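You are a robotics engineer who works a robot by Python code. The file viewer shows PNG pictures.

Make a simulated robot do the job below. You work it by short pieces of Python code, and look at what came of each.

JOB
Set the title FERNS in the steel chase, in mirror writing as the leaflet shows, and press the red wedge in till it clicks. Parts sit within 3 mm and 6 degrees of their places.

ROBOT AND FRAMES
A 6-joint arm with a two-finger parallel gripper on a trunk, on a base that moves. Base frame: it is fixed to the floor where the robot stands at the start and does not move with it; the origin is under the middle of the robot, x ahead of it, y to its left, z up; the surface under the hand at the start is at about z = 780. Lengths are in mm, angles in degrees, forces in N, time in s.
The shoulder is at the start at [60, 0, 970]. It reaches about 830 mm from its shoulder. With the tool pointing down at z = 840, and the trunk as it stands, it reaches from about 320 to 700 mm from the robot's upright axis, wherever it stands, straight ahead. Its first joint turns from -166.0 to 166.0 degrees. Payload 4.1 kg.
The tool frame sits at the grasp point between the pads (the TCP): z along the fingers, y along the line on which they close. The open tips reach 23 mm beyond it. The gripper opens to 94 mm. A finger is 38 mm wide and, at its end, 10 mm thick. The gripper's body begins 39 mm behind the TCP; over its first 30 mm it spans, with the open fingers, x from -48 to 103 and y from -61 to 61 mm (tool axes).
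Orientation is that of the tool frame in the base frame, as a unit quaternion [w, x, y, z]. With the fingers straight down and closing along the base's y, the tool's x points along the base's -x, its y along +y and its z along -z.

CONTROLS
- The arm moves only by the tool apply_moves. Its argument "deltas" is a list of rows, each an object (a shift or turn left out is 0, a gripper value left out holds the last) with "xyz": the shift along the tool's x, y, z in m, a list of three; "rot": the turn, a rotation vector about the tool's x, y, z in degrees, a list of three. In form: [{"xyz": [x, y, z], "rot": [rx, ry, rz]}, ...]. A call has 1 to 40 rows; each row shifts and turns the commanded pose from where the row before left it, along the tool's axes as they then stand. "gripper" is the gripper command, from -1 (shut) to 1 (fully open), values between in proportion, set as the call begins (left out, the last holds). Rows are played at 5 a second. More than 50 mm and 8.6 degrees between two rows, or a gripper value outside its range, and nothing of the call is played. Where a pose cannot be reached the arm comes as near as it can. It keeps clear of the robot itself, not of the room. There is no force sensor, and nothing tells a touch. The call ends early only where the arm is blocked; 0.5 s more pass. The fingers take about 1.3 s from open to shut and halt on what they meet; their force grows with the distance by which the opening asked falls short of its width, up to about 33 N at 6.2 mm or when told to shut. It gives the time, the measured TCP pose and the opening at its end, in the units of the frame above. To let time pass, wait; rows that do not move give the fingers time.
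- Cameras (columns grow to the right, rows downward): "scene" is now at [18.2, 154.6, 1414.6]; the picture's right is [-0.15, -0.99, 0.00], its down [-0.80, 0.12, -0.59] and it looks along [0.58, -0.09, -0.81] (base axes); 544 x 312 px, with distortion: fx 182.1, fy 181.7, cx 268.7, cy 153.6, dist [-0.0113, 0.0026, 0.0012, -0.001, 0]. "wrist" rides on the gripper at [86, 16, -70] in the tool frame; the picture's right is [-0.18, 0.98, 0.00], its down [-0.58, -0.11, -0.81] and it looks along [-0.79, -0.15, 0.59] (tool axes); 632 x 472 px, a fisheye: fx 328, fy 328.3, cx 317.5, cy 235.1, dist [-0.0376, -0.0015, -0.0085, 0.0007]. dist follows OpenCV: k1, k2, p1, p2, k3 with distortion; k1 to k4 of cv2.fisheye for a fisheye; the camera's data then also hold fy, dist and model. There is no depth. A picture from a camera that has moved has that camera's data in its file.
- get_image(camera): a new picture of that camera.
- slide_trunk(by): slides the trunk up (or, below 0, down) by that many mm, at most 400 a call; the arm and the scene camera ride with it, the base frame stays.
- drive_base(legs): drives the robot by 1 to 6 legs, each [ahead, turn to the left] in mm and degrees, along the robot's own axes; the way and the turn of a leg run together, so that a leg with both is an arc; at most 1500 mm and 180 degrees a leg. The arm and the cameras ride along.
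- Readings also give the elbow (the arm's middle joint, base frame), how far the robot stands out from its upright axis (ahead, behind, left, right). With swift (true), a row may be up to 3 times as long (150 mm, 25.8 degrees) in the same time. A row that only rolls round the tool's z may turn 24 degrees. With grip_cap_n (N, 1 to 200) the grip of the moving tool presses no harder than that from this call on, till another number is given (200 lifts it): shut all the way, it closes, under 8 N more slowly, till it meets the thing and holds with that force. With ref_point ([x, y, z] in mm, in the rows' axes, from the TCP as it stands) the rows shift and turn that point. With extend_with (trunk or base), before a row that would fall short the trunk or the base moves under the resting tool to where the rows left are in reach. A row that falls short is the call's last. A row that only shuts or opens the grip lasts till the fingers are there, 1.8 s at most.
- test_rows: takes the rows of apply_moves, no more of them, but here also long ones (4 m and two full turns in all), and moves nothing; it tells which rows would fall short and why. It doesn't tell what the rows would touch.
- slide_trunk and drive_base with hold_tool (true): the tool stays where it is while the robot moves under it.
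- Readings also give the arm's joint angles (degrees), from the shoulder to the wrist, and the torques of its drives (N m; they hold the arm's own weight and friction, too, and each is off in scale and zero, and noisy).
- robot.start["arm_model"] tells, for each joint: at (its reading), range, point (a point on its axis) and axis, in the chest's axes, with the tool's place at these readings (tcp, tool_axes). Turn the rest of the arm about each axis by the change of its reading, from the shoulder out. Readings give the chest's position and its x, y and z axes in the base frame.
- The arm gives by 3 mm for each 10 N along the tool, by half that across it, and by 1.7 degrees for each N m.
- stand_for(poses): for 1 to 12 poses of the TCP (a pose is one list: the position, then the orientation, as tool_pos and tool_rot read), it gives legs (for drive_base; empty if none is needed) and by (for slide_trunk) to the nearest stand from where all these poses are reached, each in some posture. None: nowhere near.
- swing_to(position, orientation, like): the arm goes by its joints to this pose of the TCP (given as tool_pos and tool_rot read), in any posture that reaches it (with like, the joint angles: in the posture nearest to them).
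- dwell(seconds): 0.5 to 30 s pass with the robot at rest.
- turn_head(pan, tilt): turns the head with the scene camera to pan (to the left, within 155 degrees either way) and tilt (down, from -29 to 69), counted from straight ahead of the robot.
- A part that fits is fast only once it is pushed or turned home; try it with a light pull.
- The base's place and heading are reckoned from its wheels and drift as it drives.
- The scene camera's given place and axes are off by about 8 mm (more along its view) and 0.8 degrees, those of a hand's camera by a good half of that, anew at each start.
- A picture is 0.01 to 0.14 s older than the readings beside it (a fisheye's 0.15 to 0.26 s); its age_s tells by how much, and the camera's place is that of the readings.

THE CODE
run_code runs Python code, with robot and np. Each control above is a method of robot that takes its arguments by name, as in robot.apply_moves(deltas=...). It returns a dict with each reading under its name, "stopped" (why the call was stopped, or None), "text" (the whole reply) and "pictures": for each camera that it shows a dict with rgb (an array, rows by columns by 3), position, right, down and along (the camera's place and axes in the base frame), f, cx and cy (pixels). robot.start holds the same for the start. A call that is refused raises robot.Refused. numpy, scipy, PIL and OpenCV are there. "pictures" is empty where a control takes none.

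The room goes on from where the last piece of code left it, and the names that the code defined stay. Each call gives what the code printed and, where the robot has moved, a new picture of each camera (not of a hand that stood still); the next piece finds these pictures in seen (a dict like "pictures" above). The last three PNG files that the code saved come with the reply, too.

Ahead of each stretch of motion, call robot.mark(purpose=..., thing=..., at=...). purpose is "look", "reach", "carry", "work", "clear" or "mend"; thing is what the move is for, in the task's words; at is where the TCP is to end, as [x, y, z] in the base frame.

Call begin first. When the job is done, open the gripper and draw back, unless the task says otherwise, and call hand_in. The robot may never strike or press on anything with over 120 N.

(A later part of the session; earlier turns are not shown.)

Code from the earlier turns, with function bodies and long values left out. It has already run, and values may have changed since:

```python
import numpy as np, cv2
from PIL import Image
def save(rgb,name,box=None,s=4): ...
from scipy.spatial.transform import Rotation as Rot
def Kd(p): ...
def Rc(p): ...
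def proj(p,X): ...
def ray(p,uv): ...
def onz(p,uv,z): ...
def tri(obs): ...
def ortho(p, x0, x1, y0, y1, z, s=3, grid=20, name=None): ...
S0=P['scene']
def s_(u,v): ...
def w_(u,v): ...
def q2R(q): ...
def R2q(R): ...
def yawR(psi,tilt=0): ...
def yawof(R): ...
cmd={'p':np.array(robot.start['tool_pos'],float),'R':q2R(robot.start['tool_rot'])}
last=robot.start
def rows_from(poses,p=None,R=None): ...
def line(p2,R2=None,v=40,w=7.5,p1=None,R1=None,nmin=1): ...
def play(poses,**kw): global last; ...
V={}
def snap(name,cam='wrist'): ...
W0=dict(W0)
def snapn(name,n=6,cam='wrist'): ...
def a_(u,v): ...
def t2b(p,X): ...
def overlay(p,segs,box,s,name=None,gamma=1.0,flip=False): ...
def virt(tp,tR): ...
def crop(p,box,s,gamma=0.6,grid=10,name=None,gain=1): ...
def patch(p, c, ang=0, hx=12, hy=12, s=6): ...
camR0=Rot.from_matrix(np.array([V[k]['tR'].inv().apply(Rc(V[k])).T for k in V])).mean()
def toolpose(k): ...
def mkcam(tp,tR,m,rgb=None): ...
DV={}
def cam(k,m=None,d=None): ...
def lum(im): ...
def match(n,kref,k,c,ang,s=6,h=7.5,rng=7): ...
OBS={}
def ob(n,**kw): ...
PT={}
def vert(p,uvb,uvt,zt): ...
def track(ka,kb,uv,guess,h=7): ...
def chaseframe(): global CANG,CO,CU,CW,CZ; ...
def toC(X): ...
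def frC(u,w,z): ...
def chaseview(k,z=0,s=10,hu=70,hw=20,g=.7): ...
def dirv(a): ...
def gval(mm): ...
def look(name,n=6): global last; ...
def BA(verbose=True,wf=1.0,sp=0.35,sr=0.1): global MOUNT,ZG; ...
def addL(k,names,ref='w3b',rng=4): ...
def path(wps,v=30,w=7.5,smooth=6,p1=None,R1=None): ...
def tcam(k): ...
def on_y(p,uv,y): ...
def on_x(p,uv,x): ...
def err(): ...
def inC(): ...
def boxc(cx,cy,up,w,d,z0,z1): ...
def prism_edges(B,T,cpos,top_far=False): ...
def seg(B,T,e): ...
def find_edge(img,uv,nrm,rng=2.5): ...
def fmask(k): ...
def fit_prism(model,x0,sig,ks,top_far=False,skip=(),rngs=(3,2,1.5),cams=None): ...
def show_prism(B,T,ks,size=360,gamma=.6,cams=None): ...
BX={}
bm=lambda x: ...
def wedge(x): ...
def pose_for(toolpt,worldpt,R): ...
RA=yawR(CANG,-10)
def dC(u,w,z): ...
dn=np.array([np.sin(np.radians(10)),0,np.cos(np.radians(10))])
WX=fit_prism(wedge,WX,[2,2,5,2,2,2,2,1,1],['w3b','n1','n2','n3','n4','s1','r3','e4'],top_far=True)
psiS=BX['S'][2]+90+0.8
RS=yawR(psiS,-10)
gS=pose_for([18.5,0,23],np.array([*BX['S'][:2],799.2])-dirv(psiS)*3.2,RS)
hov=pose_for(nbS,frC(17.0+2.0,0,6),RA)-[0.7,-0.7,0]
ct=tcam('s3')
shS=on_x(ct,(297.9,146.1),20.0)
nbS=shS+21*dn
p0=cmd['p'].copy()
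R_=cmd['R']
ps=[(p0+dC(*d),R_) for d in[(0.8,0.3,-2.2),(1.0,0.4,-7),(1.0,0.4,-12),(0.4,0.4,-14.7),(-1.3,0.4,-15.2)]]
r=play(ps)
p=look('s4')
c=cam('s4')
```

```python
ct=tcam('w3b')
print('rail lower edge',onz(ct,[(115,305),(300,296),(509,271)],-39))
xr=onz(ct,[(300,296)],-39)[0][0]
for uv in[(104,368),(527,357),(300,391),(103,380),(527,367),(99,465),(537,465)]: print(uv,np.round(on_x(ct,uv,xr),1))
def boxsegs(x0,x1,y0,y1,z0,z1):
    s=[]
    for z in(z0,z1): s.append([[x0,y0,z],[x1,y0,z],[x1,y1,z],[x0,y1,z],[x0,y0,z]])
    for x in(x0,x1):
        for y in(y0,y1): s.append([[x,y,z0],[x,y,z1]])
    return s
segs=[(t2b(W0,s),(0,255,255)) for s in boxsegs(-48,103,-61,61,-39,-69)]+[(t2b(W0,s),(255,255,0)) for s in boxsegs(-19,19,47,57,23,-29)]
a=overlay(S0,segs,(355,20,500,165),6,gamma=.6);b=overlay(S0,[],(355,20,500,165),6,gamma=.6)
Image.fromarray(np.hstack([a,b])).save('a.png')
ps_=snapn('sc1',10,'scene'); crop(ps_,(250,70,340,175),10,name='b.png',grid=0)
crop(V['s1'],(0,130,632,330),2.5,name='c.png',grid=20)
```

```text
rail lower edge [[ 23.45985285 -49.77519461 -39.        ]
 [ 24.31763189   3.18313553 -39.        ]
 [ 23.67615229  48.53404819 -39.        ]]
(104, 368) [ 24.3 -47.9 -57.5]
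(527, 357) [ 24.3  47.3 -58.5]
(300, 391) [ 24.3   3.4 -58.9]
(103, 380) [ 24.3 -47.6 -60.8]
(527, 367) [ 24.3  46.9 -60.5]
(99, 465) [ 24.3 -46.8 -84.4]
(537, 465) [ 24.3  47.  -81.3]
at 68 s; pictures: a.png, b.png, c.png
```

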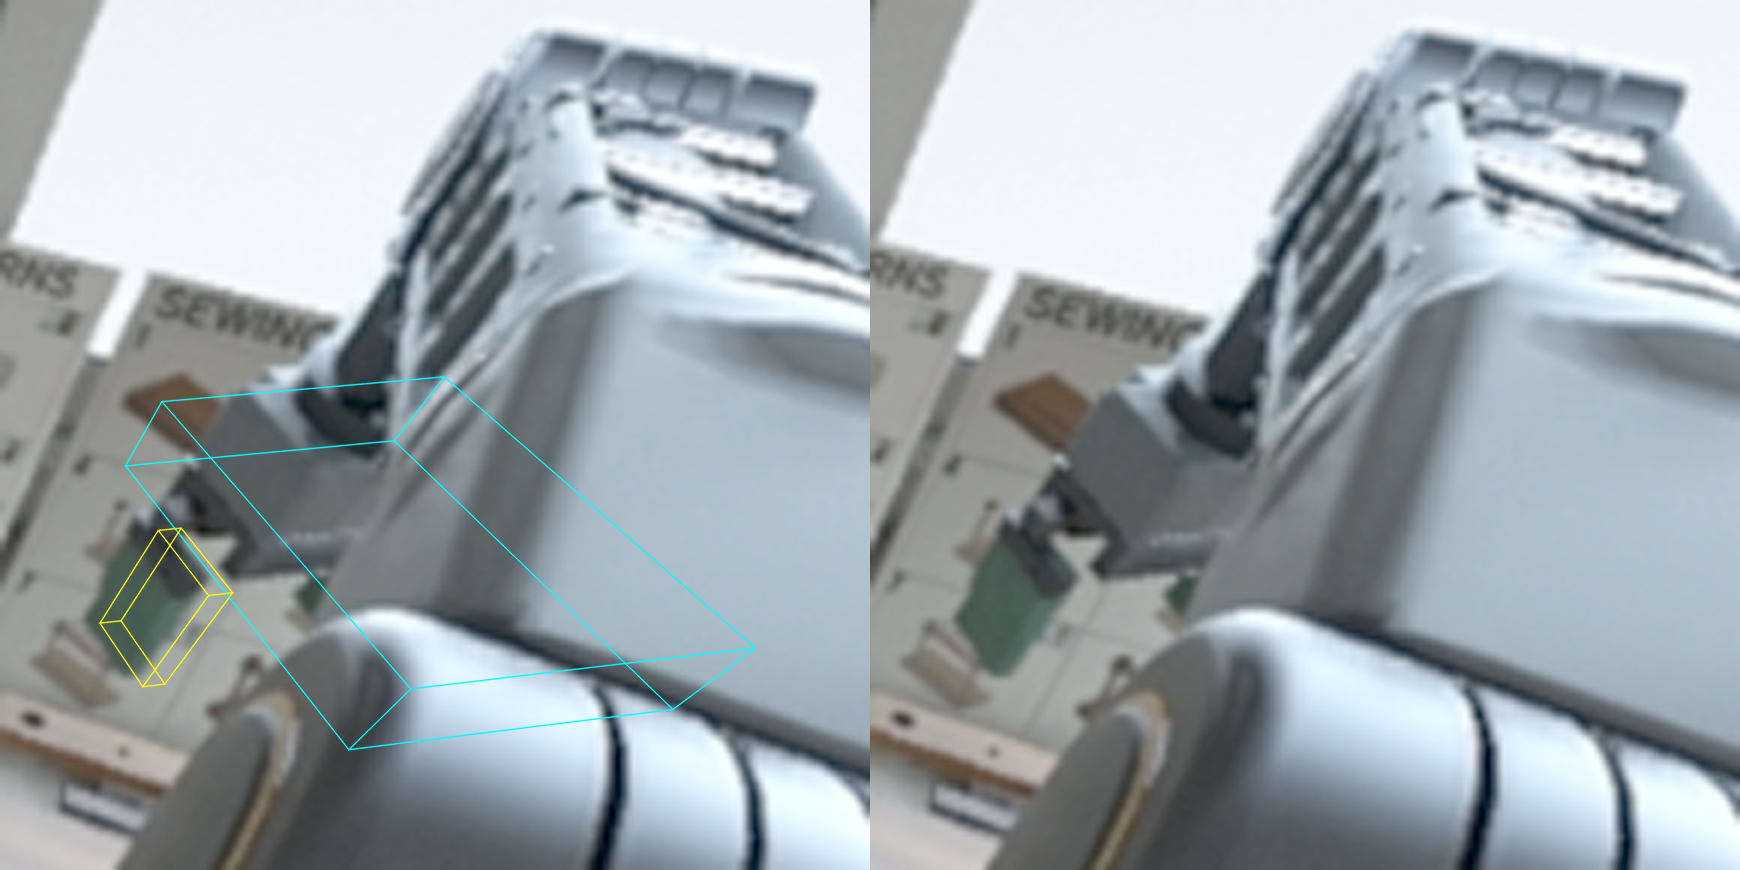

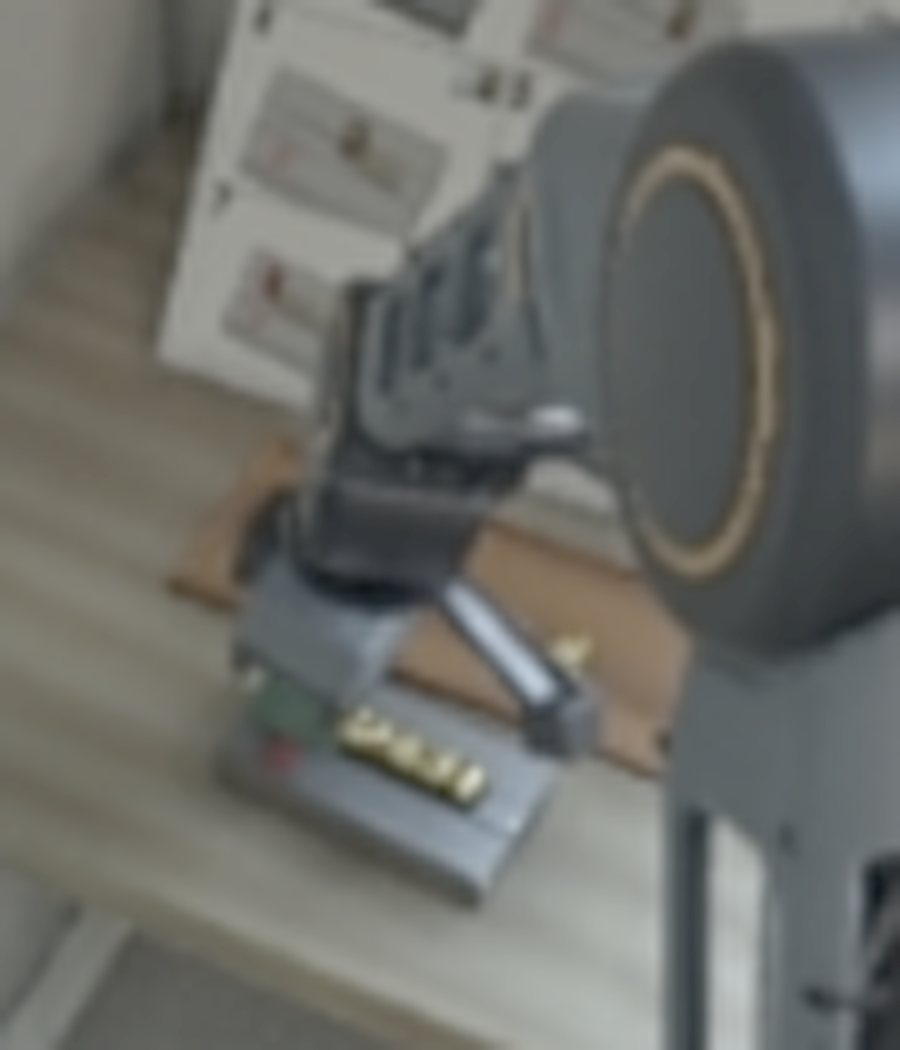

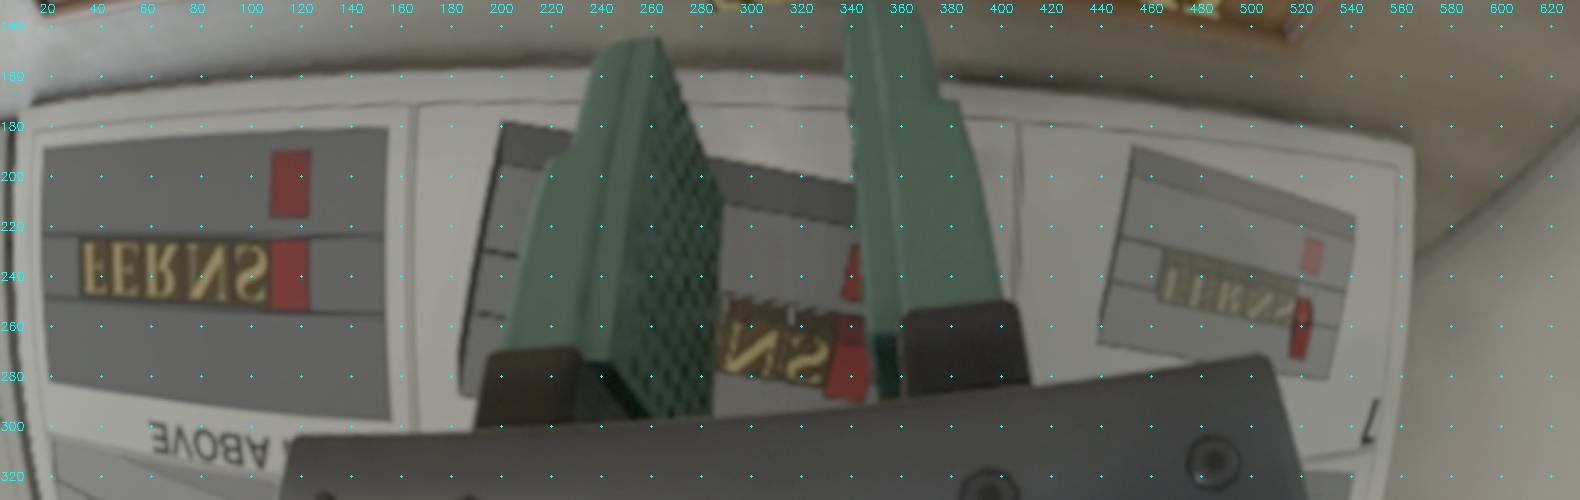

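```python
LP=[]
for o in[[('s1',(116,203)),('e1',(190,263)),('w1',(326,197))],[('s1',(525,232)),('e1',(523.7,248)),('n1',(618,237))],[('s1',(564.5,188)),('e1',(565,202))],[('s1',(9,172)),('e1',(91,242)),('w1',(223.5,172.5)),('n1',(137,236))],[('s1',(116,239)),('w1',(325.5,216))],[('n1',(547,327)),('s3',(59.5,305)),('e3',(93,320))]]:
    X,e=tri([(cam(k),np.array(uv,float)) for k,uv in o]); LP.append(X); print(np.round(X,1),e)
LP=np.array(LP); L0=LP.mean(0); u_,s_v,vt=np.linalg.svd(LP-L0); LN=vt[2]*np.sign(vt[2][2]); print(LN,(LP-L0)@LN,np.degrees(np.arcsin(LN[2])))
# wedge frame: origin at middle of head end face
A_=dirv(WX[2]);N_=dirv(WX[2]+90); WO=np.array([WX[0],WX[1],(WX[7]+WX[8])/2-0.3])+N_*WX[4]/2; print(WO)
RW0=Rot.from_matrix(np.array([A_,N_,[0,0,1]]).T)
def grip_in_w(th,a2,h2):
    t=np.radians(th); z=np.array([np.sin(t),0,-np.cos(t)]); x=np.array([np.cos(t),0,np.sin(t)]); y=np.cross(z,x)
    R=Rot.from_matrix(np.array([x,y,z]).T); return np.array([a2,0,h2])-R.apply([-18.5,0,23]),R
def wedge_target(u,w,tipz):
    return frC(u,w,tipz+26.6),Rot.from_matrix(np.array([[0,0,-1],CU,CW]).T)
def corners(x0,x1,y0,y1,z0,z1): return np.array([[x,y,z] for x in(x0,x1) for y in(y0,y1) for z in(z0,z1)],float)
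HAND={'body':corners(-25,25,-50,50,-39,-107),'bump':corners(-48,0,-30,30,-45,-107),'bbox':corners(-48,103,-61,61,-39,-69),'cam':corners(70,105,-5,37,-52,-92),'fing':corners(-19,19,-24,24,23,-39),'wrist':corners(-45,45,-45,45,-107,-215)}
for th in(45,50,55):
    pg,Rg=grip_in_w(th,-1.5,-5.7)
    pk=WO+RW0.apply(pg); Rk=RW0*Rg
    ow,Rw=wedge_target(37.4,0,-3); pi=ow+Rw.apply(pg); Ri=Rw*Rg
    print('th',th,'pick',np.round(pk,1),'ins',np.round(pi,1))
    for nm,(pp,RR_) in{'pick':(pk,Rk),'ins':(pi,Ri)}.items():
        print(' ',nm,{k:(round(float(((pp+RR_.apply(v)-L0)@LN).min())),round(float((pp+RR_.apply(v))[:,2].min()))) for k,v in HAND.items()})
    t=robot.test_rows(deltas=rows_from([(cmd['p']+[0,0,40],cmd['R']),(pk+[0,0,40],Rk),(pk,Rk),(pk+[0,0,60],Rk),(pi+[0,0,40],Ri),(pi,Ri)])); print(t['text'])
print(last['joint angles'])
```

```text
[ 598.3 -199.9  807.6] [array([-0. ,  1.1]), array([0.4, 0. ]), array([-0.2, -0.7])]
[735.4   6.4 821.6] [array([ 4.2, -4.2]), array([-1.7, -0.5]), array([-1.1,  4.5])]
[767.1  55.6 787.4] [array([0.5, 0.9]), array([-0.5, -0.8])]
[ 524.4 -286.2  783.4] [array([0., 1.]), array([-0.3, -1.4]), array([ 0.3, -0.5]), array([-0.1,  1.5])]
[ 607.2 -206.4  824.8] [array([0.5, 1.1]), array([-0.2, -0.6])]
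[730.3 -74.9 858.2] [array([0.2, 0. ]), array([-0.3,  0.8]), array([ 0.1, -0.8])]
[-0.69730934  0.47394926  0.53770976] [ 0.95110431 10.68524918 -6.49315695 -1.45214462  0.93765998 -4.6287119 ] 32.52786767084532
[592.19335132 -63.94464141 793.53777186]
th 45 pick [591.7 -68.6 817.2] ins [515.1  12.8 835.5]
  pick {'body': (23, 827), 'bump': (23, 815), 'bbox': (0, 811), 'cam': (97, 903), 'fing': (40, 787), 'wrist': (20, 861)}
  ins {'body': (123, 845), 'bump': (149, 867), 'bbox': (54, 790), 'cam': (53, 798), 'fing': (146, 806), 'wrist': (81, 879)}
would fall short: row 5, 6 (row 5: joint 6 at its end (1 is at the shoulder); short by 29.0 mm and 36.0 degrees; another posture of the arm reaches the last pose; with extend_with the robot looks for a place from which the rows are in reach)
th 50 pick [591.4 -71.1 816.8] ins [514.8  13.1 838.1]
  pick {'body': (20, 823), 'bump': (19, 809), 'bbox': (-4, 805), 'cam': (93, 904), 'fing': (40, 787), 'wrist': (13, 851)}
  ins {'body': (133, 852), 'bump': (160, 873), 'bbox': (60, 802), 'cam': (61, 810), 'fing': (150, 808), 'wrist': (100, 891)}
would fall short: row 5, 6 (row 5: joint 6 at its end (1 is at the shoulder); short by 29.0 mm and 36.0 degrees; another posture of the arm reaches the last pose; with extend_with the robot looks for a place from which the rows are in reach)
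th 55 pick [591.1 -73.6 816.2] ins [514.4  13.5 840.6]
  pick {'body': (15, 818), 'bump': (14, 803), 'bbox': (-8, 799), 'cam': (88, 903), 'fing': (39, 787), 'wrist': (3, 841)}
  ins {'body': (144, 858), 'bump': (171, 877), 'bbox': (67, 813), 'cam': (70, 823), 'fing': (156, 811), 'wrist': (121, 902)}
would fall short: row 5, 6 (row 5: joint 6 at its end (1 is at the shoulder); short by 29.0 mm and 35.0 degrees; another posture of the arm reaches the last pose; with extend_with the robot looks for a place from which the rows are in reach)
[-0.5, 24.9, 0.0, 113.4, 12.9, 35.5, -58.8]
at 68 s; pictures: scene, wrist
```

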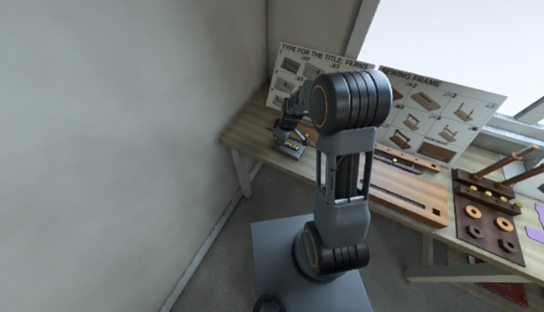

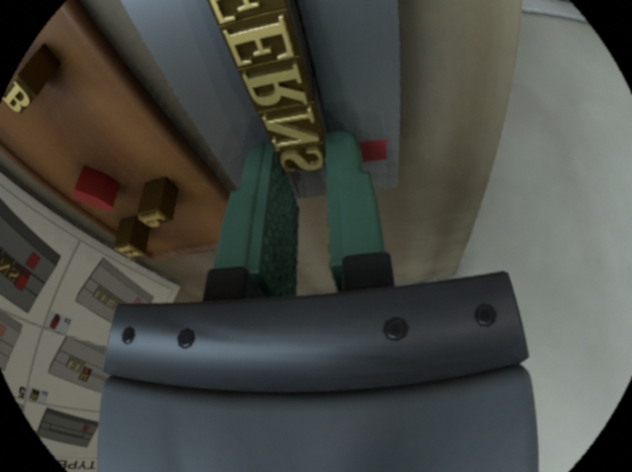

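```python
LPg=LP[[0,2,3,4,5]]; L0=LPg.mean(0); vt=np.linalg.svd(LPg-L0)[2]; LN=vt[2]*np.sign(vt[2][2]); print(LN,(LP-L0)@LN)
def grip_in_w(th,a2,h2):
    t=np.radians(th); z=np.array([np.sin(t),0,-np.cos(t)]); x=-np.array([np.cos(t),0,np.sin(t)]); y=np.cross(z,x)
    R=Rot.from_matrix(np.array([x,y,z]).T); return np.array([a2,0,h2])-R.apply([18.5,0,23]),R
cc=np.array([84,17.6,-68.2])+corners(-13,13,-13,13,-22,6)@camR0.as_matrix().T
HAND['cam']=cc; print(cc.min(0),cc.max(0))
pg,Rg=grip_in_w(40,-6.3,-5.7)
pk=WO+RW0.apply(pg); Rk=RW0*Rg
ow,Rw=wedge_target(38,0,-3); pi=ow+Rw.apply(pg); Ri=Rw*Rg
print('pick',np.round(pk,1),yawof(Rk),'ins',np.round(pi,1),yawof(Ri))
def clear(pp,RR_): return {k:(round(float(((pp+RR_.apply(v)-L0)@LN).min())),round(float((pp+RR_.apply(v))[:,2].min()))) for k,v in HAND.items() if k!='bbox'}
print(clear(pk,Rk),clear(pi,Ri),sep='\n')
print('cam corners at pick',np.round(pk+Rk.apply(cc)))
# tray rim height
for o in[[('n1',(81,40)),('r1',(197,3))],[('n1',(163,198)),('r1',(169,181)),('e1',(96,219))]]:
    print(tri([(cam(k),np.array(uv,float)) for k,uv in o]))
ps1=path([(cmd['p']+[0,0,30],cmd['R']),(pk+[0,0,48],Rk),(pk+[0,0,26],Rk)],smooth=5)
ps2=path([(pk+[0,0,62],Rk),(pi+[0,0,36],Ri),(pi+[0,0,18],Ri)],smooth=5,p1=pk,R1=Rk,w=8)
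print(len(ps1),len(ps2))
print(robot.test_rows(deltas=rows_from(ps1[::3]+[ps1[-1],(pk,Rk)]+ps2+[(pi,Ri)]))['text'])
for a,b in ps1[::2]+ps2[::2]: print(np.round(a),clear(a,b))
```

```text
[-0.69312526  0.49218805  0.5266197 ] [ 1.89260559 15.80940392  0.0398731  -2.12530519  1.60748705 -1.41466055]
[ 69.28221004   2.50566928 -91.71416641] [111.38814989  35.06725558 -54.16376621]
pick [591.4 -70.8 817.3] 83.81837977964553 ins [515.6  13.2 837.7] -41.034445896153215
{'body': (27, 831), 'bump': (59, 852), 'cam': (19, 800), 'fing': (42, 788), 'wrist': (27, 870)}
{'body': (119, 844), 'bump': (99, 830), 'cam': (220, 937), 'fing': (148, 808), 'wrist': (67, 872)}
cam corners at pick [[ 568. -200.  800.]
 [ 575. -173.  801.]
 [ 571. -202.  826.]
 [ 578. -175.  827.]
 [ 543. -193.  803.]
 [ 550. -166.  805.]
 [ 546. -196.  829.]
 [ 553. -169.  830.]]
(array([ 431.57917857, -163.43580488,  784.37817016]), [array([ 0.7, -2.3]), array([-2.1,  2.3])])
(array([ 519.69884175, -227.28190663,  786.9745179 ]), [array([-1.4,  1.2]), array([ 1.2, -1.8]), array([0.6, 0.6])])
10 22
every row is in reach
[495.  26. 847.] {'body': (184, 881), 'bump': (205, 891), 'cam': (239, 885), 'fing': (173, 821), 'wrist': (225, 945)}
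[513.   8. 866.] {'body': (166, 896), 'bump': (190, 909), 'cam': (212, 895), 'fing': (160, 839), 'wrist': (201, 956)}
[543. -22. 866.] {'body': (122, 889), 'bump': (150, 906), 'cam': (151, 878), 'fing': (123, 836), 'wrist': (144, 942)}
[572. -52. 866.] {'body': (79, 883), 'bump': (110, 902), 'cam': (86, 860), 'fing': (88, 835), 'wrist': (88, 928)}
[591. -71. 850.] {'body': (45, 864), 'bump': (77, 885), 'cam': (36, 833), 'fing': (59, 820), 'wrist': (44, 903)}
[591. -71. 828.] {'body': (33, 842), 'bump': (65, 863), 'cam': (25, 811), 'fing': (48, 799), 'wrist': (33, 881)}
[590. -70. 879.] {'body': (61, 892), 'bump': (93, 913), 'cam': (56, 864), 'fing': (76, 849), 'wrist': (62, 932)}
[582. -60. 879.] {'body': (71, 888), 'bump': (100, 910), 'cam': (96, 878), 'fing': (86, 845), 'wrist': (80, 935)}
[573. -51. 878.] {'body': (85, 886), 'bump': (109, 907), 'cam': (133, 893), 'fing': (100, 843), 'wrist': (99, 939)}
[565. -41. 877.] {'body': (94, 886), 'bump': (111, 904), 'cam': (164, 911), 'fing': (110, 843), 'wrist': (106, 944)}
[556. -32. 877.] {'body': (99, 887), 'bump': (109, 902), 'cam': (190, 928), 'fing': (118, 845), 'wrist': (103, 949)}
[548. -22. 876.] {'body': (107, 881), 'bump': (109, 891), 'cam': (212, 945), 'fing': (129, 841), 'wrist': (101, 938)}
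[539. -13. 875.] {'body': (116, 877), 'bump': (109, 881), 'cam': (228, 959), 'fing': (139, 839), 'wrist': (98, 927)}
[531.  -3. 875.] {'body': (125, 876), 'bump': (111, 873), 'cam': (240, 969), 'fing': (149, 839), 'wrist': (93, 918)}
[522.   6. 874.] {'body': (136, 877), 'bump': (116, 868), 'cam': (243, 976), 'fing': (161, 842), 'wrist': (91, 911)}
[516.  13. 863.] {'body': (132, 869), 'bump': (112, 855), 'cam': (233, 963), 'fing': (161, 834), 'wrist': (80, 897)}
at 68 s; pictures: scene, wrist
```

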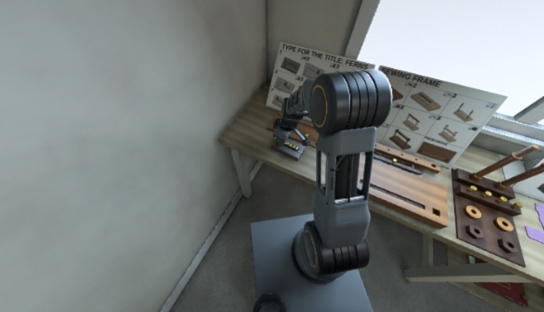

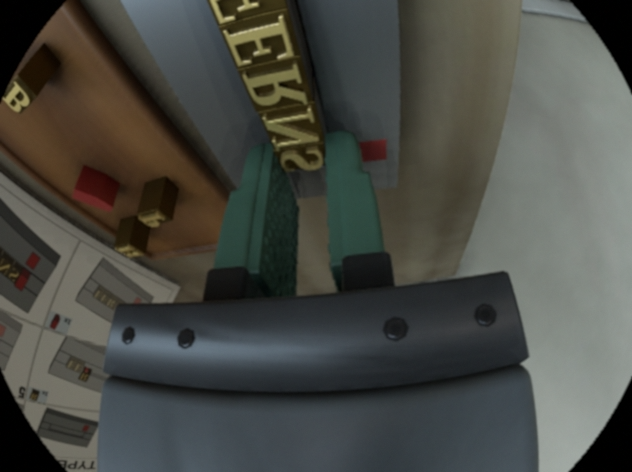

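```python
robot.mark(purpose='clear',thing='type S',at=(cmd['p']+[0,0,25]).tolist())
r=play([(cmd['p']+dC(0.5,0,0.6),cmd['R'])],gripper=gval(24))
robot.mark(purpose='reach',thing='red wedge',at=pk.tolist())
off=np.array([-0.8,0.5,0.5])
ps1=path([(cmd['p']+[0,0,30],cmd['R']),(pk+off+[0,0,46],Rk),(pk+off+[0,0,22],Rk)],smooth=5)
r=play(ps1); print(r['joint angles'])
p=look('k1')
addL('k1','PH')
crop(p,(180,40,450,250),5,name='a.png')
Image.fromarray(show_prism(*wedge(WX),['k1'],700)).save('b.png')
```

```text
t 69.4 stopped None pos [496.9, 26.1, 836.7] err [ 1.9 -0.6 -0.7] yaw 49.1 rot err [ 0.   -0.34  0.15] open 23.8
t 71.9 stopped None pos [591.4, -70.7, 839.0] err [ 0.8 -0.4 -0.8] yaw 83.6 rot err [ 0.01  0.12 -0.07] open 24.3
[19.6, 49.2, 0.0, 77.5, 41.6, 70.2, -123.9]
rest [591.4, -70.3, 838.6] err [ 0.8  0.  -1.2] open 24.3
P [339.  157.9] 0.05 [-9.6  2. ]
H [247.7 173.6] 0.01 [5.4 0.5]
at 72 s; pictures: scene, wrist, a.png, b.png
```

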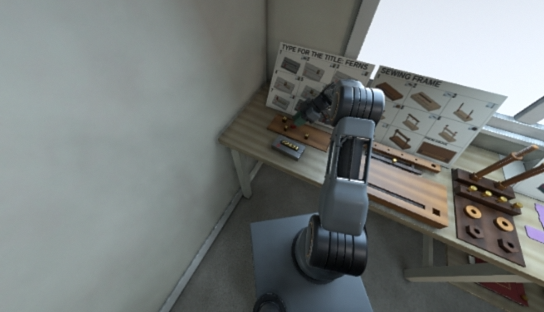

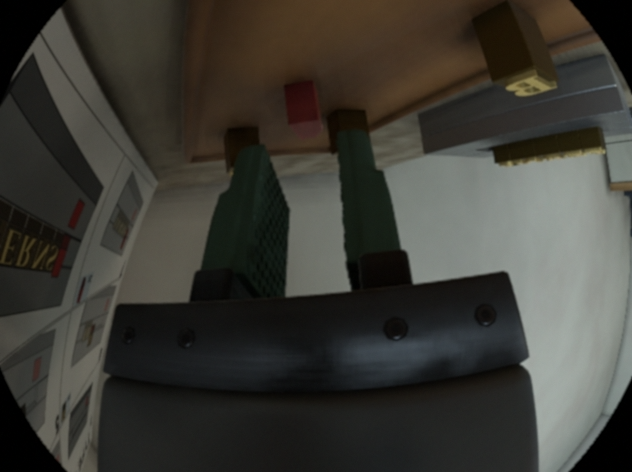

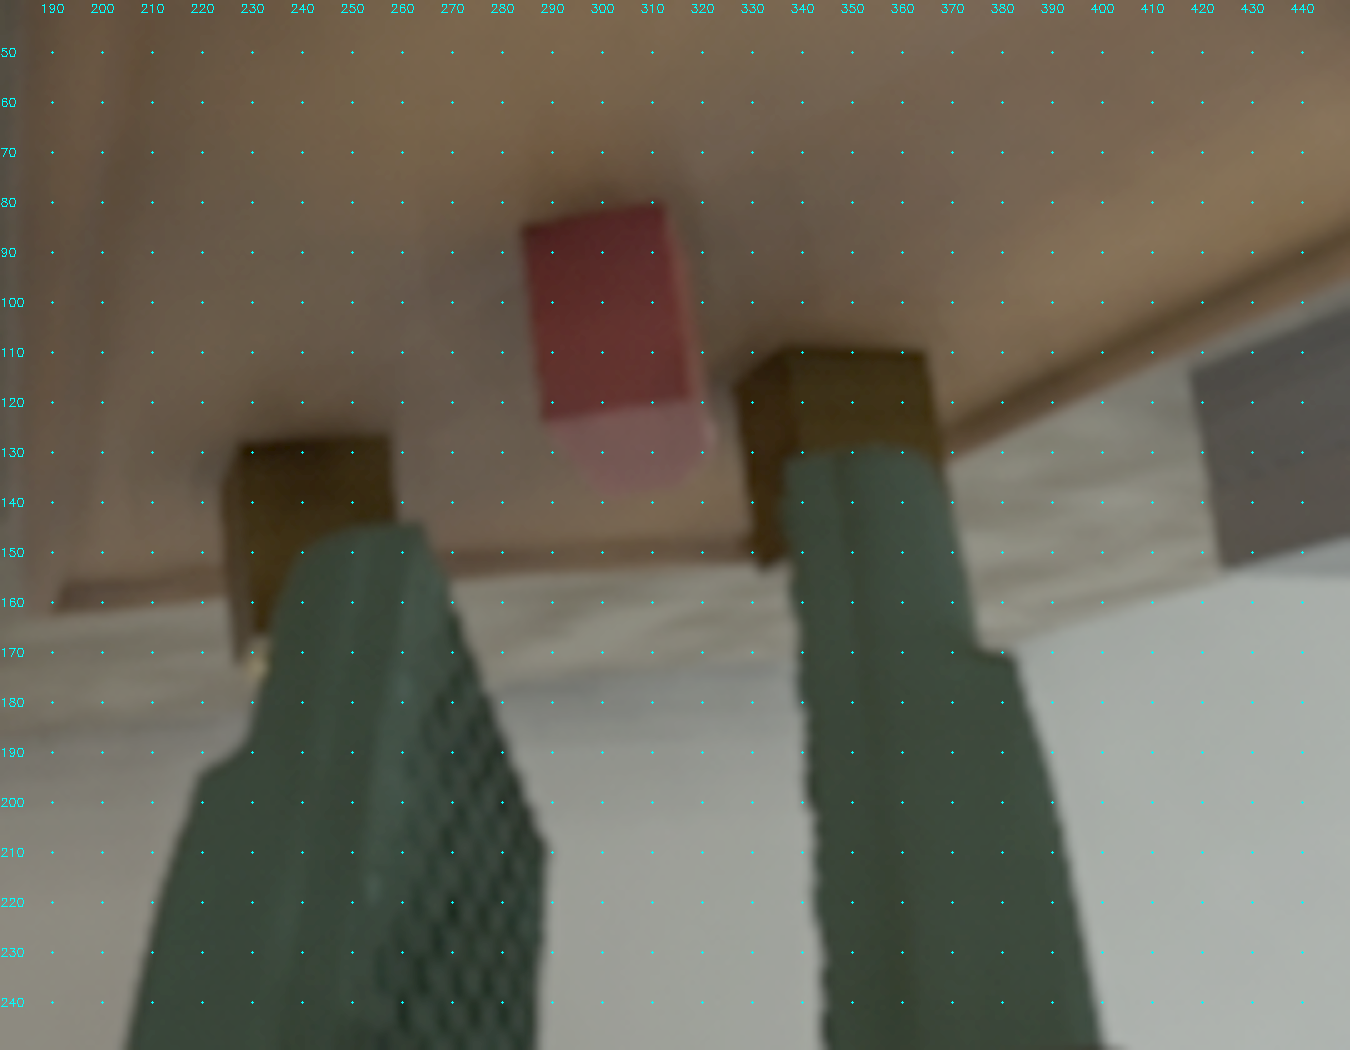

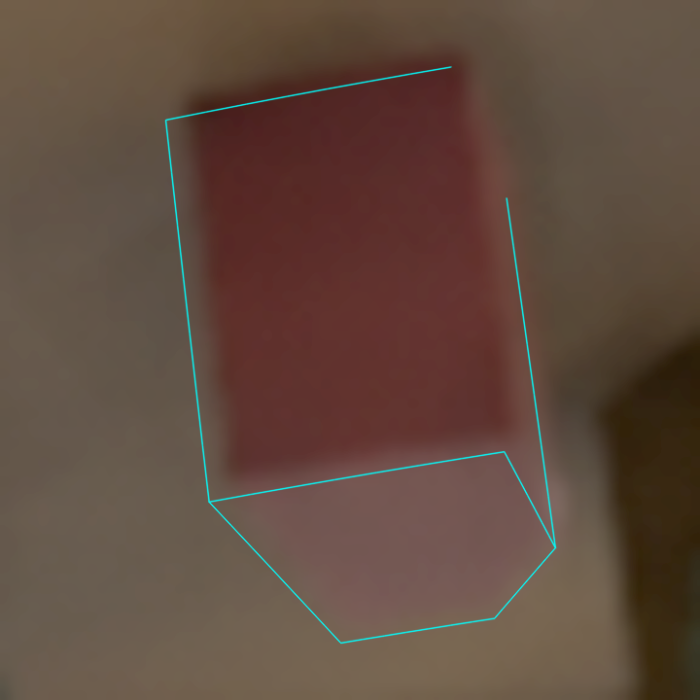

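```python
c=cam('k1'); print(c['tp']-cmd['p'])
def on_plane(p,uv,P0,n):
    v=ray(p,uv); return p['position']+v*(((P0-p['position'])@n)/(v@n))[:,None]
hc=on_plane(c,[(284.2,84.8),(312.5,80.2),(317.5,119),(287.7,123.7)],WO,A_); print(np.round(RW0.inv().apply(hc-WO),2))
print('chase far-left top corner',proj(c,PT['Cfl']),'seen (423.5,154)')
WO2=hc.mean(0); pk2=WO2+RW0.apply(pg); print(WO2,pk2,pk2-c['tp'])
```

```text
[ 0.9773445  -0.90580615 -1.80031457]
[[-0.   -4.58 -8.53]
 [-0.    6.35 -8.27]
 [ 0.    6.2   7.79]
 [ 0.   -4.96  7.65]]
chase far-left top corner [422.98152049 155.42356293] seen (423.5,154)
[591.44622242 -63.86371973 793.1961556 ] [590.7019037  -70.73582142 817.00674857] [ -0.9244734    0.48672783 -21.04130168]
at 72 s; pictures: none, as the robot has not moved
```

```python
tg=cmd['p']+(pk2-c['tp'])
robot.mark(purpose='reach',thing='red wedge',at=tg.tolist())
r=play(line(tg,Rk,v=8))
p=look('k2'); c=cam('k2'); print(c['tp']-pk2)
crop(p,(240,90,390,230),8,name='a.png')
```

```text
t 73.4 stopped None pos [591.4, -69.9, 818.9] err [ 1.7 -0.1  0.1] yaw 83.7 rot err [ 0.08  0.04 -0.1 ] open 24.3
rest [591.4, -70.0, 819.1] err [ 1.7 -0.2  0.3] open 24.3
[ 0.17373405 -0.35064242  1.39909314]
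at 74 s; pictures: scene, wrist, a.png
```

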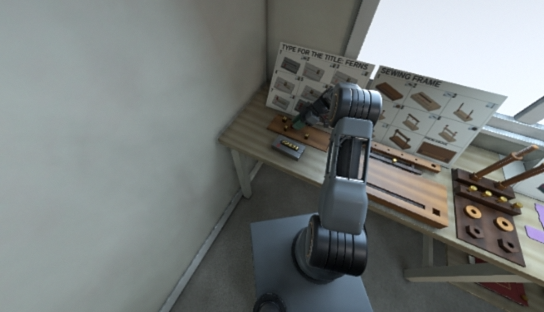

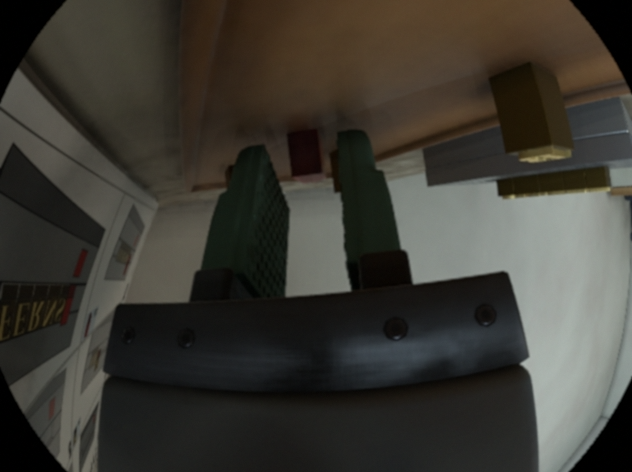

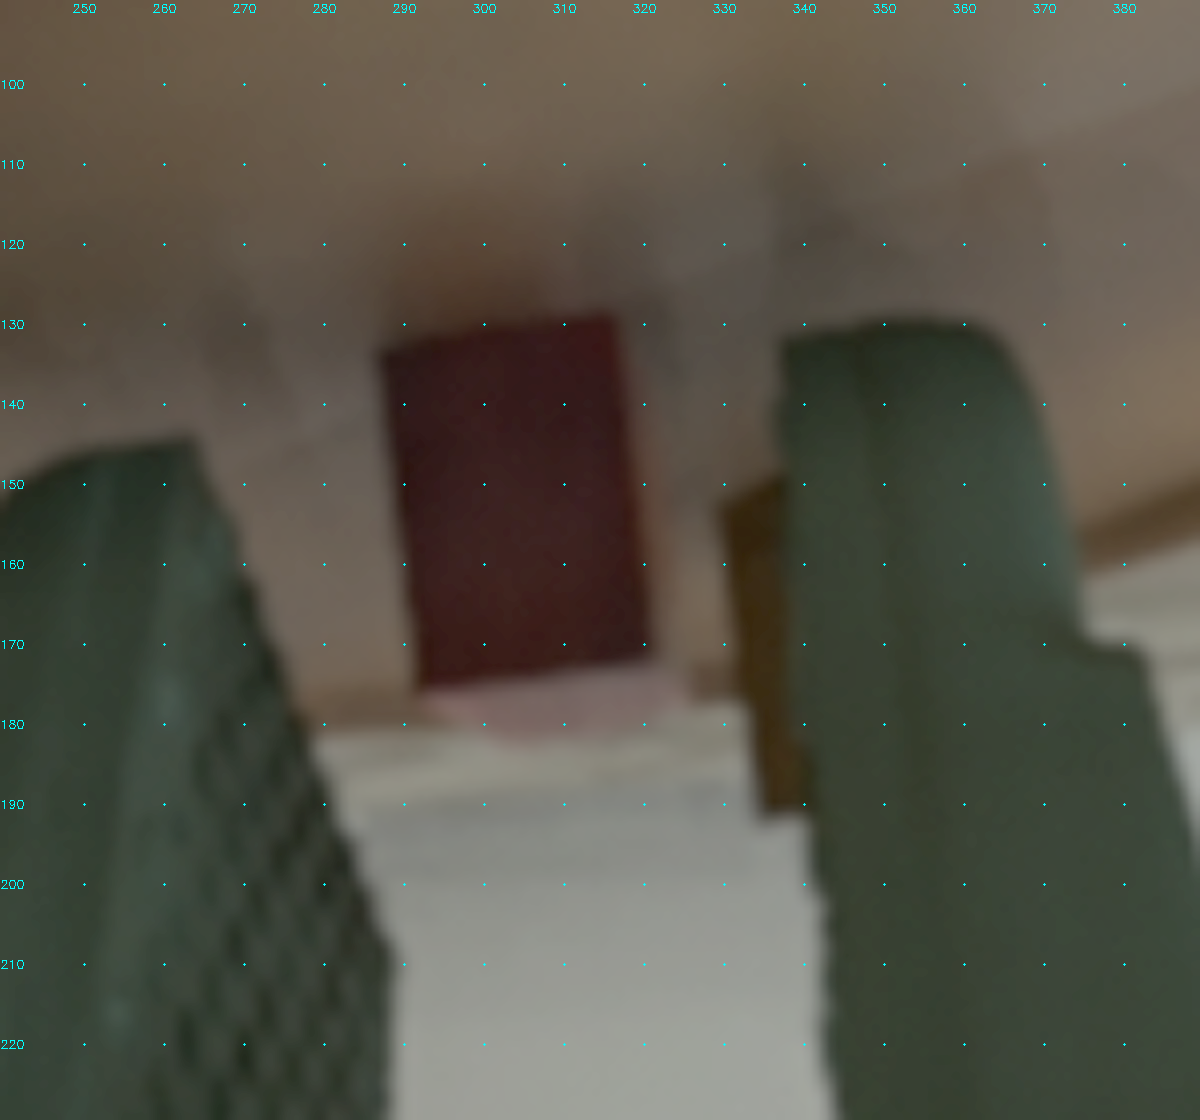

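```python
hc=on_plane(c,[(286.8,133.3),(316.3,128.5),(321.8,171.5),(292,175.8)],WO,A_); print(np.round(RW0.inv().apply(hc-WO2),2))
WO3=hc.mean(0)
for nm,X in(('C2',[18.5,0,23]),('C1',[-18.5,0,23])): print(nm,np.round(RW0.inv().apply(c['tp']+c['tR'].apply(X)-WO3),2))
print(V['k1']['tq'],V['k2']['tq'])
```

```text
[[ 0.   -5.73 -7.97]
 [-0.    5.27 -7.93]
 [-0.    5.22  8.16]
 [-0.   -5.68  8.13]]
C2 [-6.63  0.03 -4.4 ]
C1 [21.71 -0.02 19.39]
[-0.05, -19.1, 0.09, -7.12, 0.58, 0.34, -0.04] [-0.1, -19.35, 0.05, -7.0, 0.56, 0.35, -0.03]
at 74 s; pictures: none, as the robot has not moved
```

```python
robot.mark(purpose='reach',thing='red wedge',at=(cmd['p']+[0,0,-1.3]).tolist())
r=play([(cmd['p']+[0,0,-1.3],cmd['R'])]*2,gripper=-1,grip_cap_n=20)
p=look('k3'); c=cam('k3'); print(c['tp']-pk2,p['tq'])
crop(p,(240,90,390,230),8,name='a.png')
```

```text
t 75.0 stopped None pos [591.1, -71.2, 817.8] err [ 1.4 -1.4  0.3] yaw 83.7 rot err [-0.14  0.13 -0.08] open 10.6
rest [591.1, -71.1, 817.8] err [ 1.4 -1.3  0.3] open 10.5
[-0.03034985  0.0372399   0.20094067] [0.11, -18.97, -0.14, -7.04, 0.58, 0.34, 0.0]
at 76 s; pictures: scene, wrist, a.png
```

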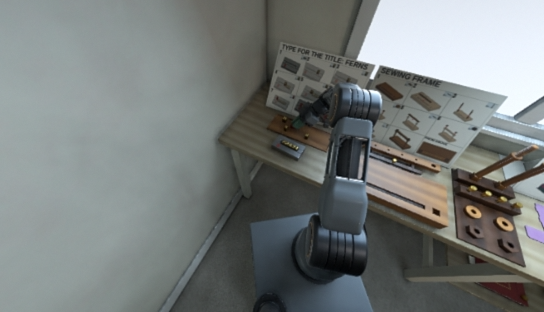

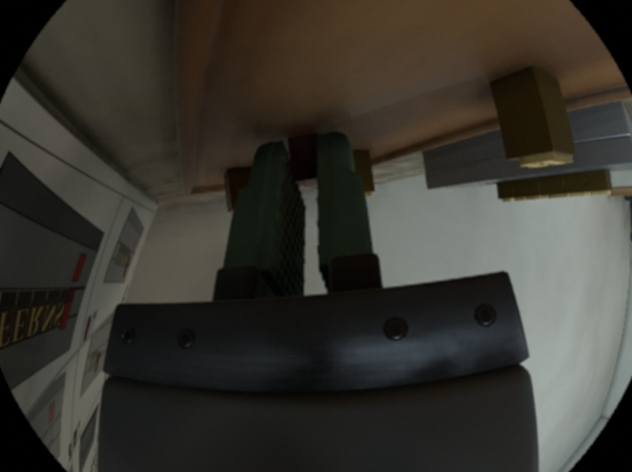

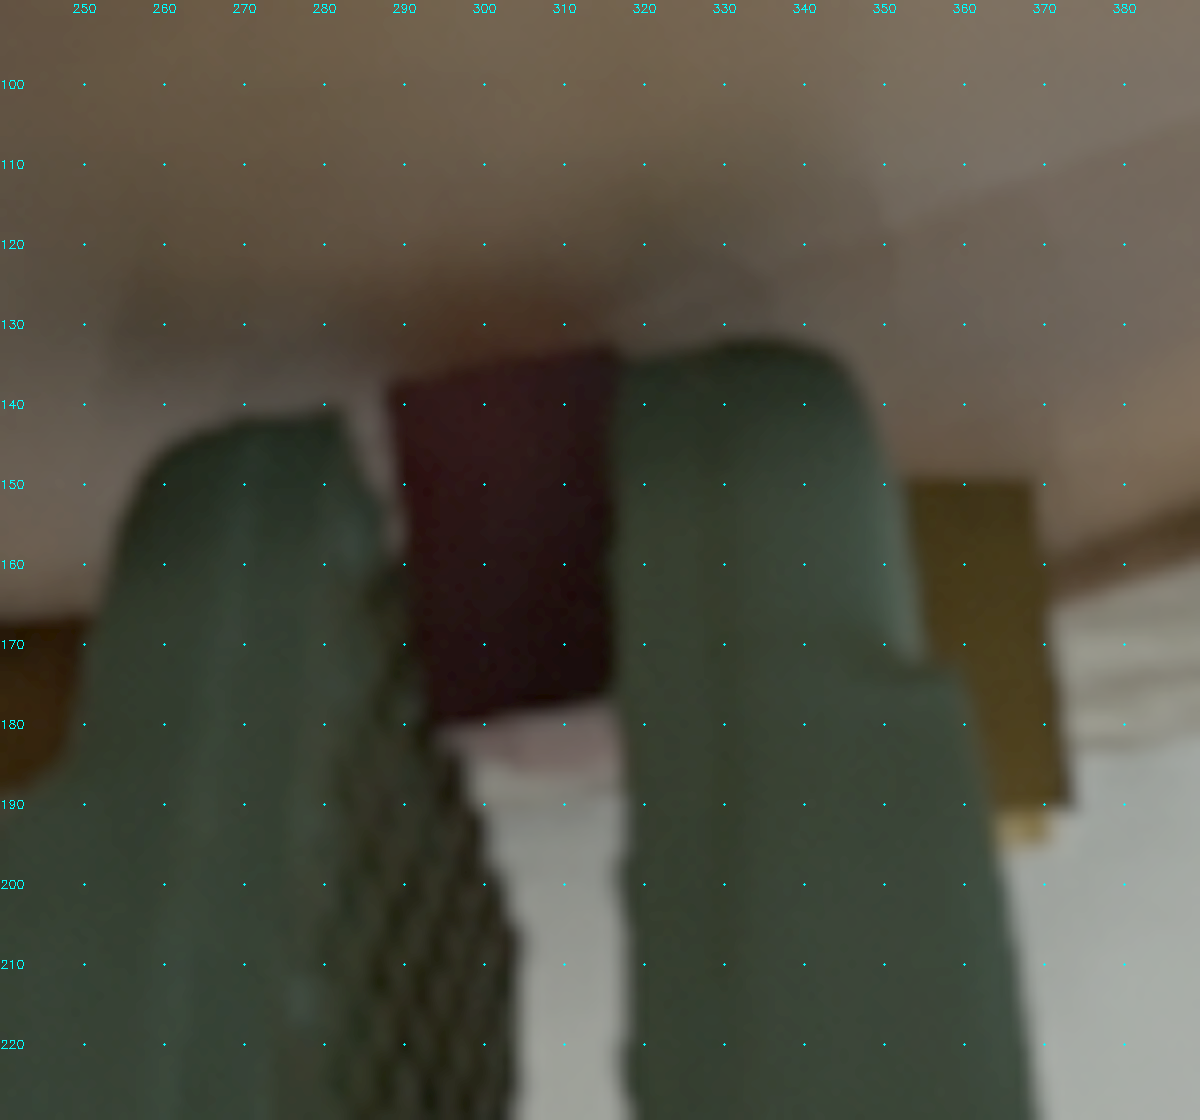

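```python
hc=on_plane(c,[(287.8,137.3),(292.7,180.5)],WO,A_); print(np.round(RW0.inv().apply(hc-WO2),2))
WO4=hc.mean(0)+N_*5.5
wT=c['tR'].inv().apply(WO4-c['tp']); wR=c['tR'].inv()*RW0   # wedge in the tool
print(wT,[np.round(wR.inv().apply(np.array(X)-wT),2) for X in([18.5,0,23],[-18.5,0,23])])
wT[1]=0
def tool_for_wedge(u,w,tipz):
    ow,Rw=wedge_target(u,w,tipz); Rt=Rw*Rg; return ow-Rt.apply(wT),Rt
ph,Ri=tool_for_wedge(38.3,0,14); ph=ph-[0.8,-0.5,-0.5]
ps2=path([(cmd['p']+[0,0,55],Rk),(ph+[0,0,18],Ri),(ph,Ri)],smooth=5,w=7.5)
print(len(ps2),robot.test_rows(deltas=rows_from(ps2))['text'])
print('lowest wedge tip on the way',[round((a+b.apply(wT+wR.apply([26.6,0,-8])))[2]) for a,b in ps2])
robot.mark(purpose='carry',thing='red wedge',at=tool_for_wedge(38,0,-3)[0].tolist())
r=play(ps2); print(r['joint angles'])
p=look('k4')
crop(p,(190,50,440,260),5,name='a.png')
Image.fromarray(chaseview('k4',hw=40)).save('b.png')
```

```text
[[ 0.   -5.21 -7.5 ]
 [-0.   -5.31  8.7 ]]
[ 9.75433227  0.19311938 22.37033699] [array([-6.3 , -0.17, -6.1 ]), array([22.07, -0.26, 17.65])]
23 every row is in reach
lowest wedge tip on the way [797, 822, 840, 839, 838, 836, 835, 834, 834, 833, 833, 832, 832, 833, 833, 834, 834, 835, 836, 838, 839, 829, 822]
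t 80.5 stopped None pos [516.1, 12.6, 855.3] err [ 1.4 -1.6  0.1] yaw -41.1 rot err [-0.02  0.02 -0.02] open 10.5
[7.7, 51.9, 0.0, 73.6, 25.2, 98.6, 26.9]
rest [516.0, 12.6, 855.4] err [ 1.3 -1.6  0.2] open 10.5
at 81 s; pictures: scene, wrist, a.png, b.png
```

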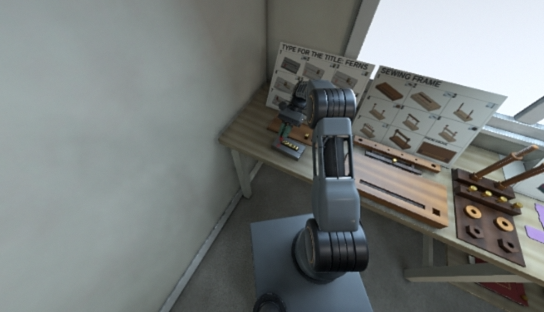

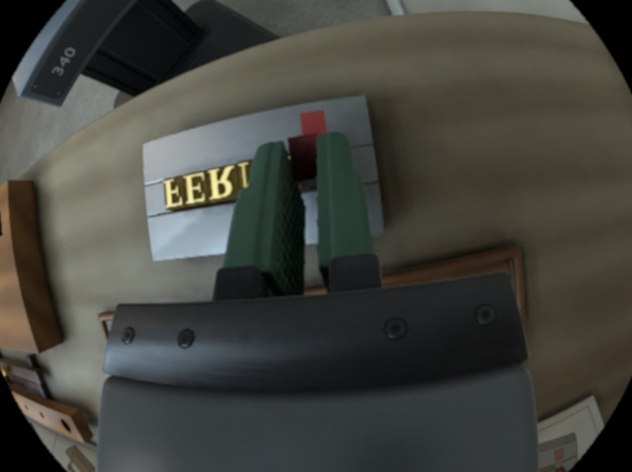

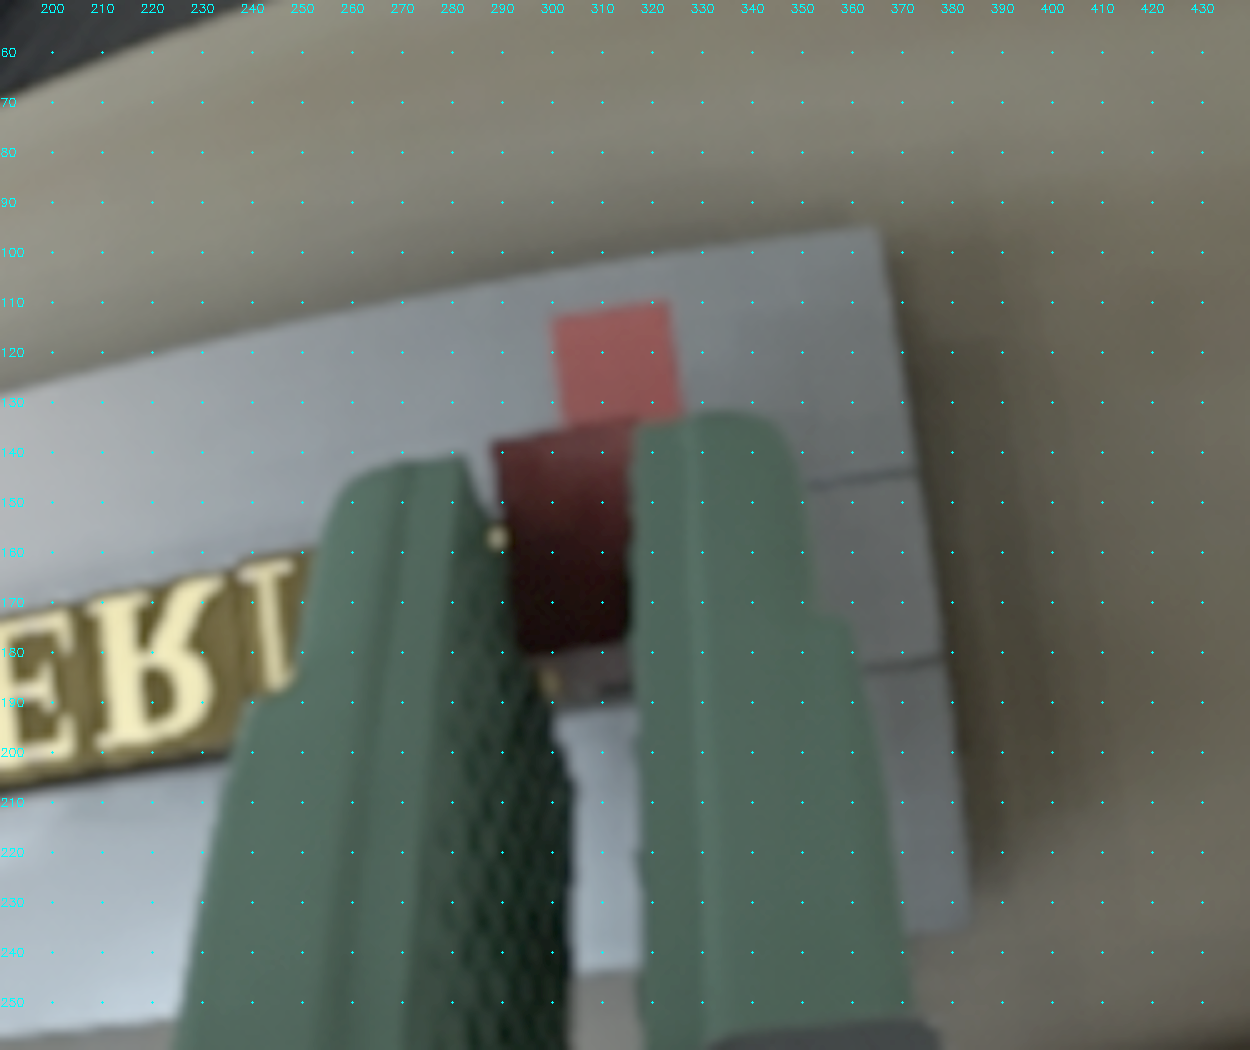

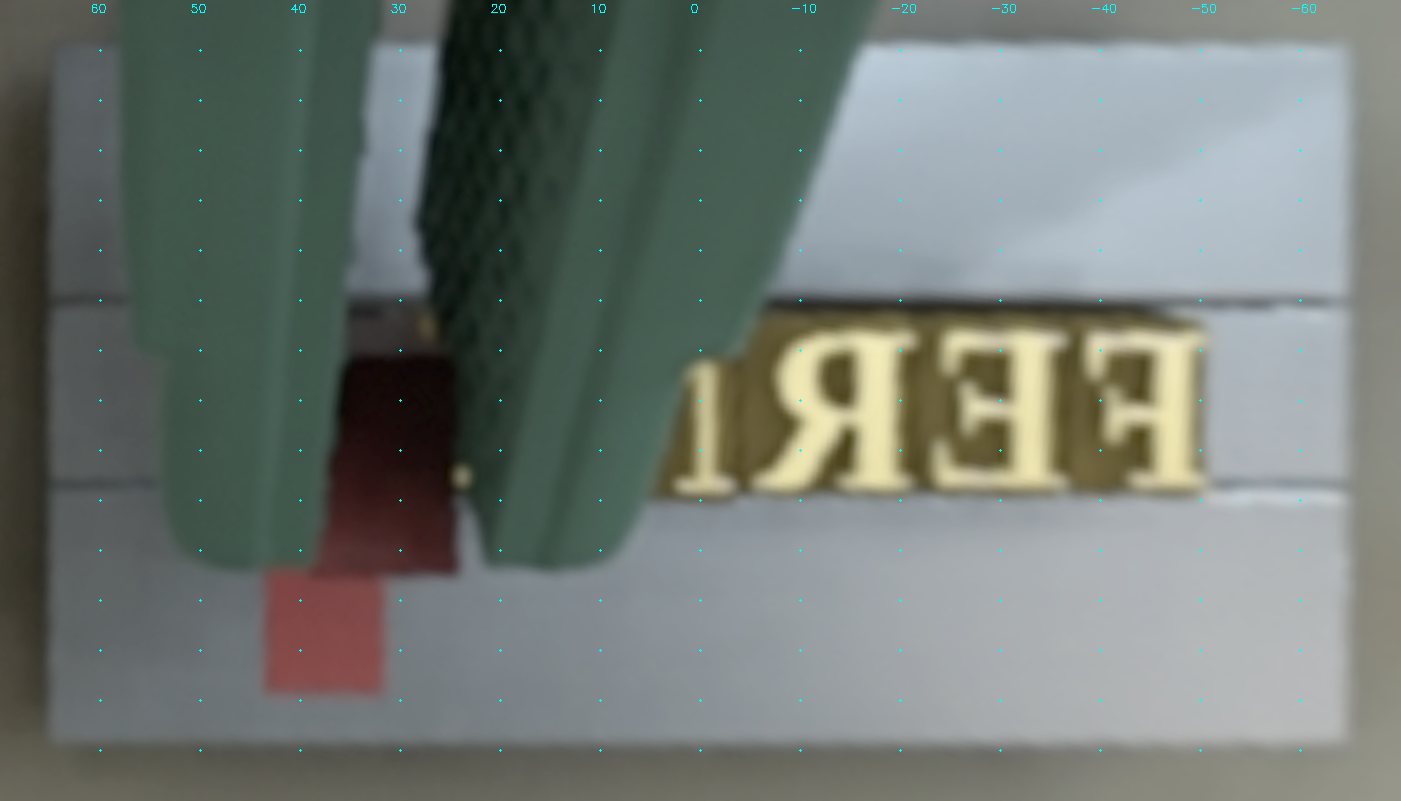

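```python
ob('Cnl',k4=(365.7,94.8));ob('Cfl',k4=(384,235));ob('Cr3',k4=(299.6,113));ob('Cr4',k4=(323.2,109.6));ob('CG1',k4=(373.3,144));ob('CG2',k4=(378.3,181.6))
crop(V['k4'],(130,125,200,275),7,name='a.png')
ob('Cnr',k4=(142.7,144));ob('Cfr',k4=(152,260.7))
BA(False); chaseframe(); print(DV['k4'],{n:np.round(OBS[n]['k4']-proj(cam('k4'),PT[n]),1).tolist() for n in OBS if 'k4' in OBS[n]})
c=cam('k4')
def wpts(c):
    f=lambda X:np.round(toC(c['tp']+c['tR'].apply(X)),2)
    print('head',f(wT),'tip flat',f(wT+wR.apply([26.6,-5.5,0])),'tip bevel',f(wT+wR.apply([26.6,1.7,0])),'C1',f([-19,0,23]))
wpts(c); print('err',c['tp']-cmd['p'])
```

```text
mount [-1.52  1.36  1.23 -0.45 -0.26 -0.09] sd [0.17 0.12 0.34 0.04 0.06 0.07] fing [ -0.77   0.89   0.18 -28.57] z {'C': 806.96, 'L': 808.17, 'T': 784.42, 'U': 804.73} [0.36 0.35 0.82 0.77]
chase [472.94   0.11 806.96] ang 48.92
[-0.18127412  0.21688578 -0.07585593  0.01710025  0.03619826  0.01693393] {'Cfr': [-0.6, 0.0], 'Cfl': [-0.3, -0.1], 'Cnl': [0.6, -0.3], 'Cnr': [0.6, 0.5], 'CG1': [0.2, 0.1], 'CG2': [0.0, 0.2], 'Cr3': [-0.0, -0.3], 'Cr4': [-0.3, 0.1]}
head [37.65  0.39 40.79] tip flat [32.21  0.41 14.18] tip bevel [39.41  0.38 14.19] C1 [37.69 18.36 18.33]
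err [ 0.92268457 -1.27063025 -0.60923859]
at 81 s; pictures: a.png
```

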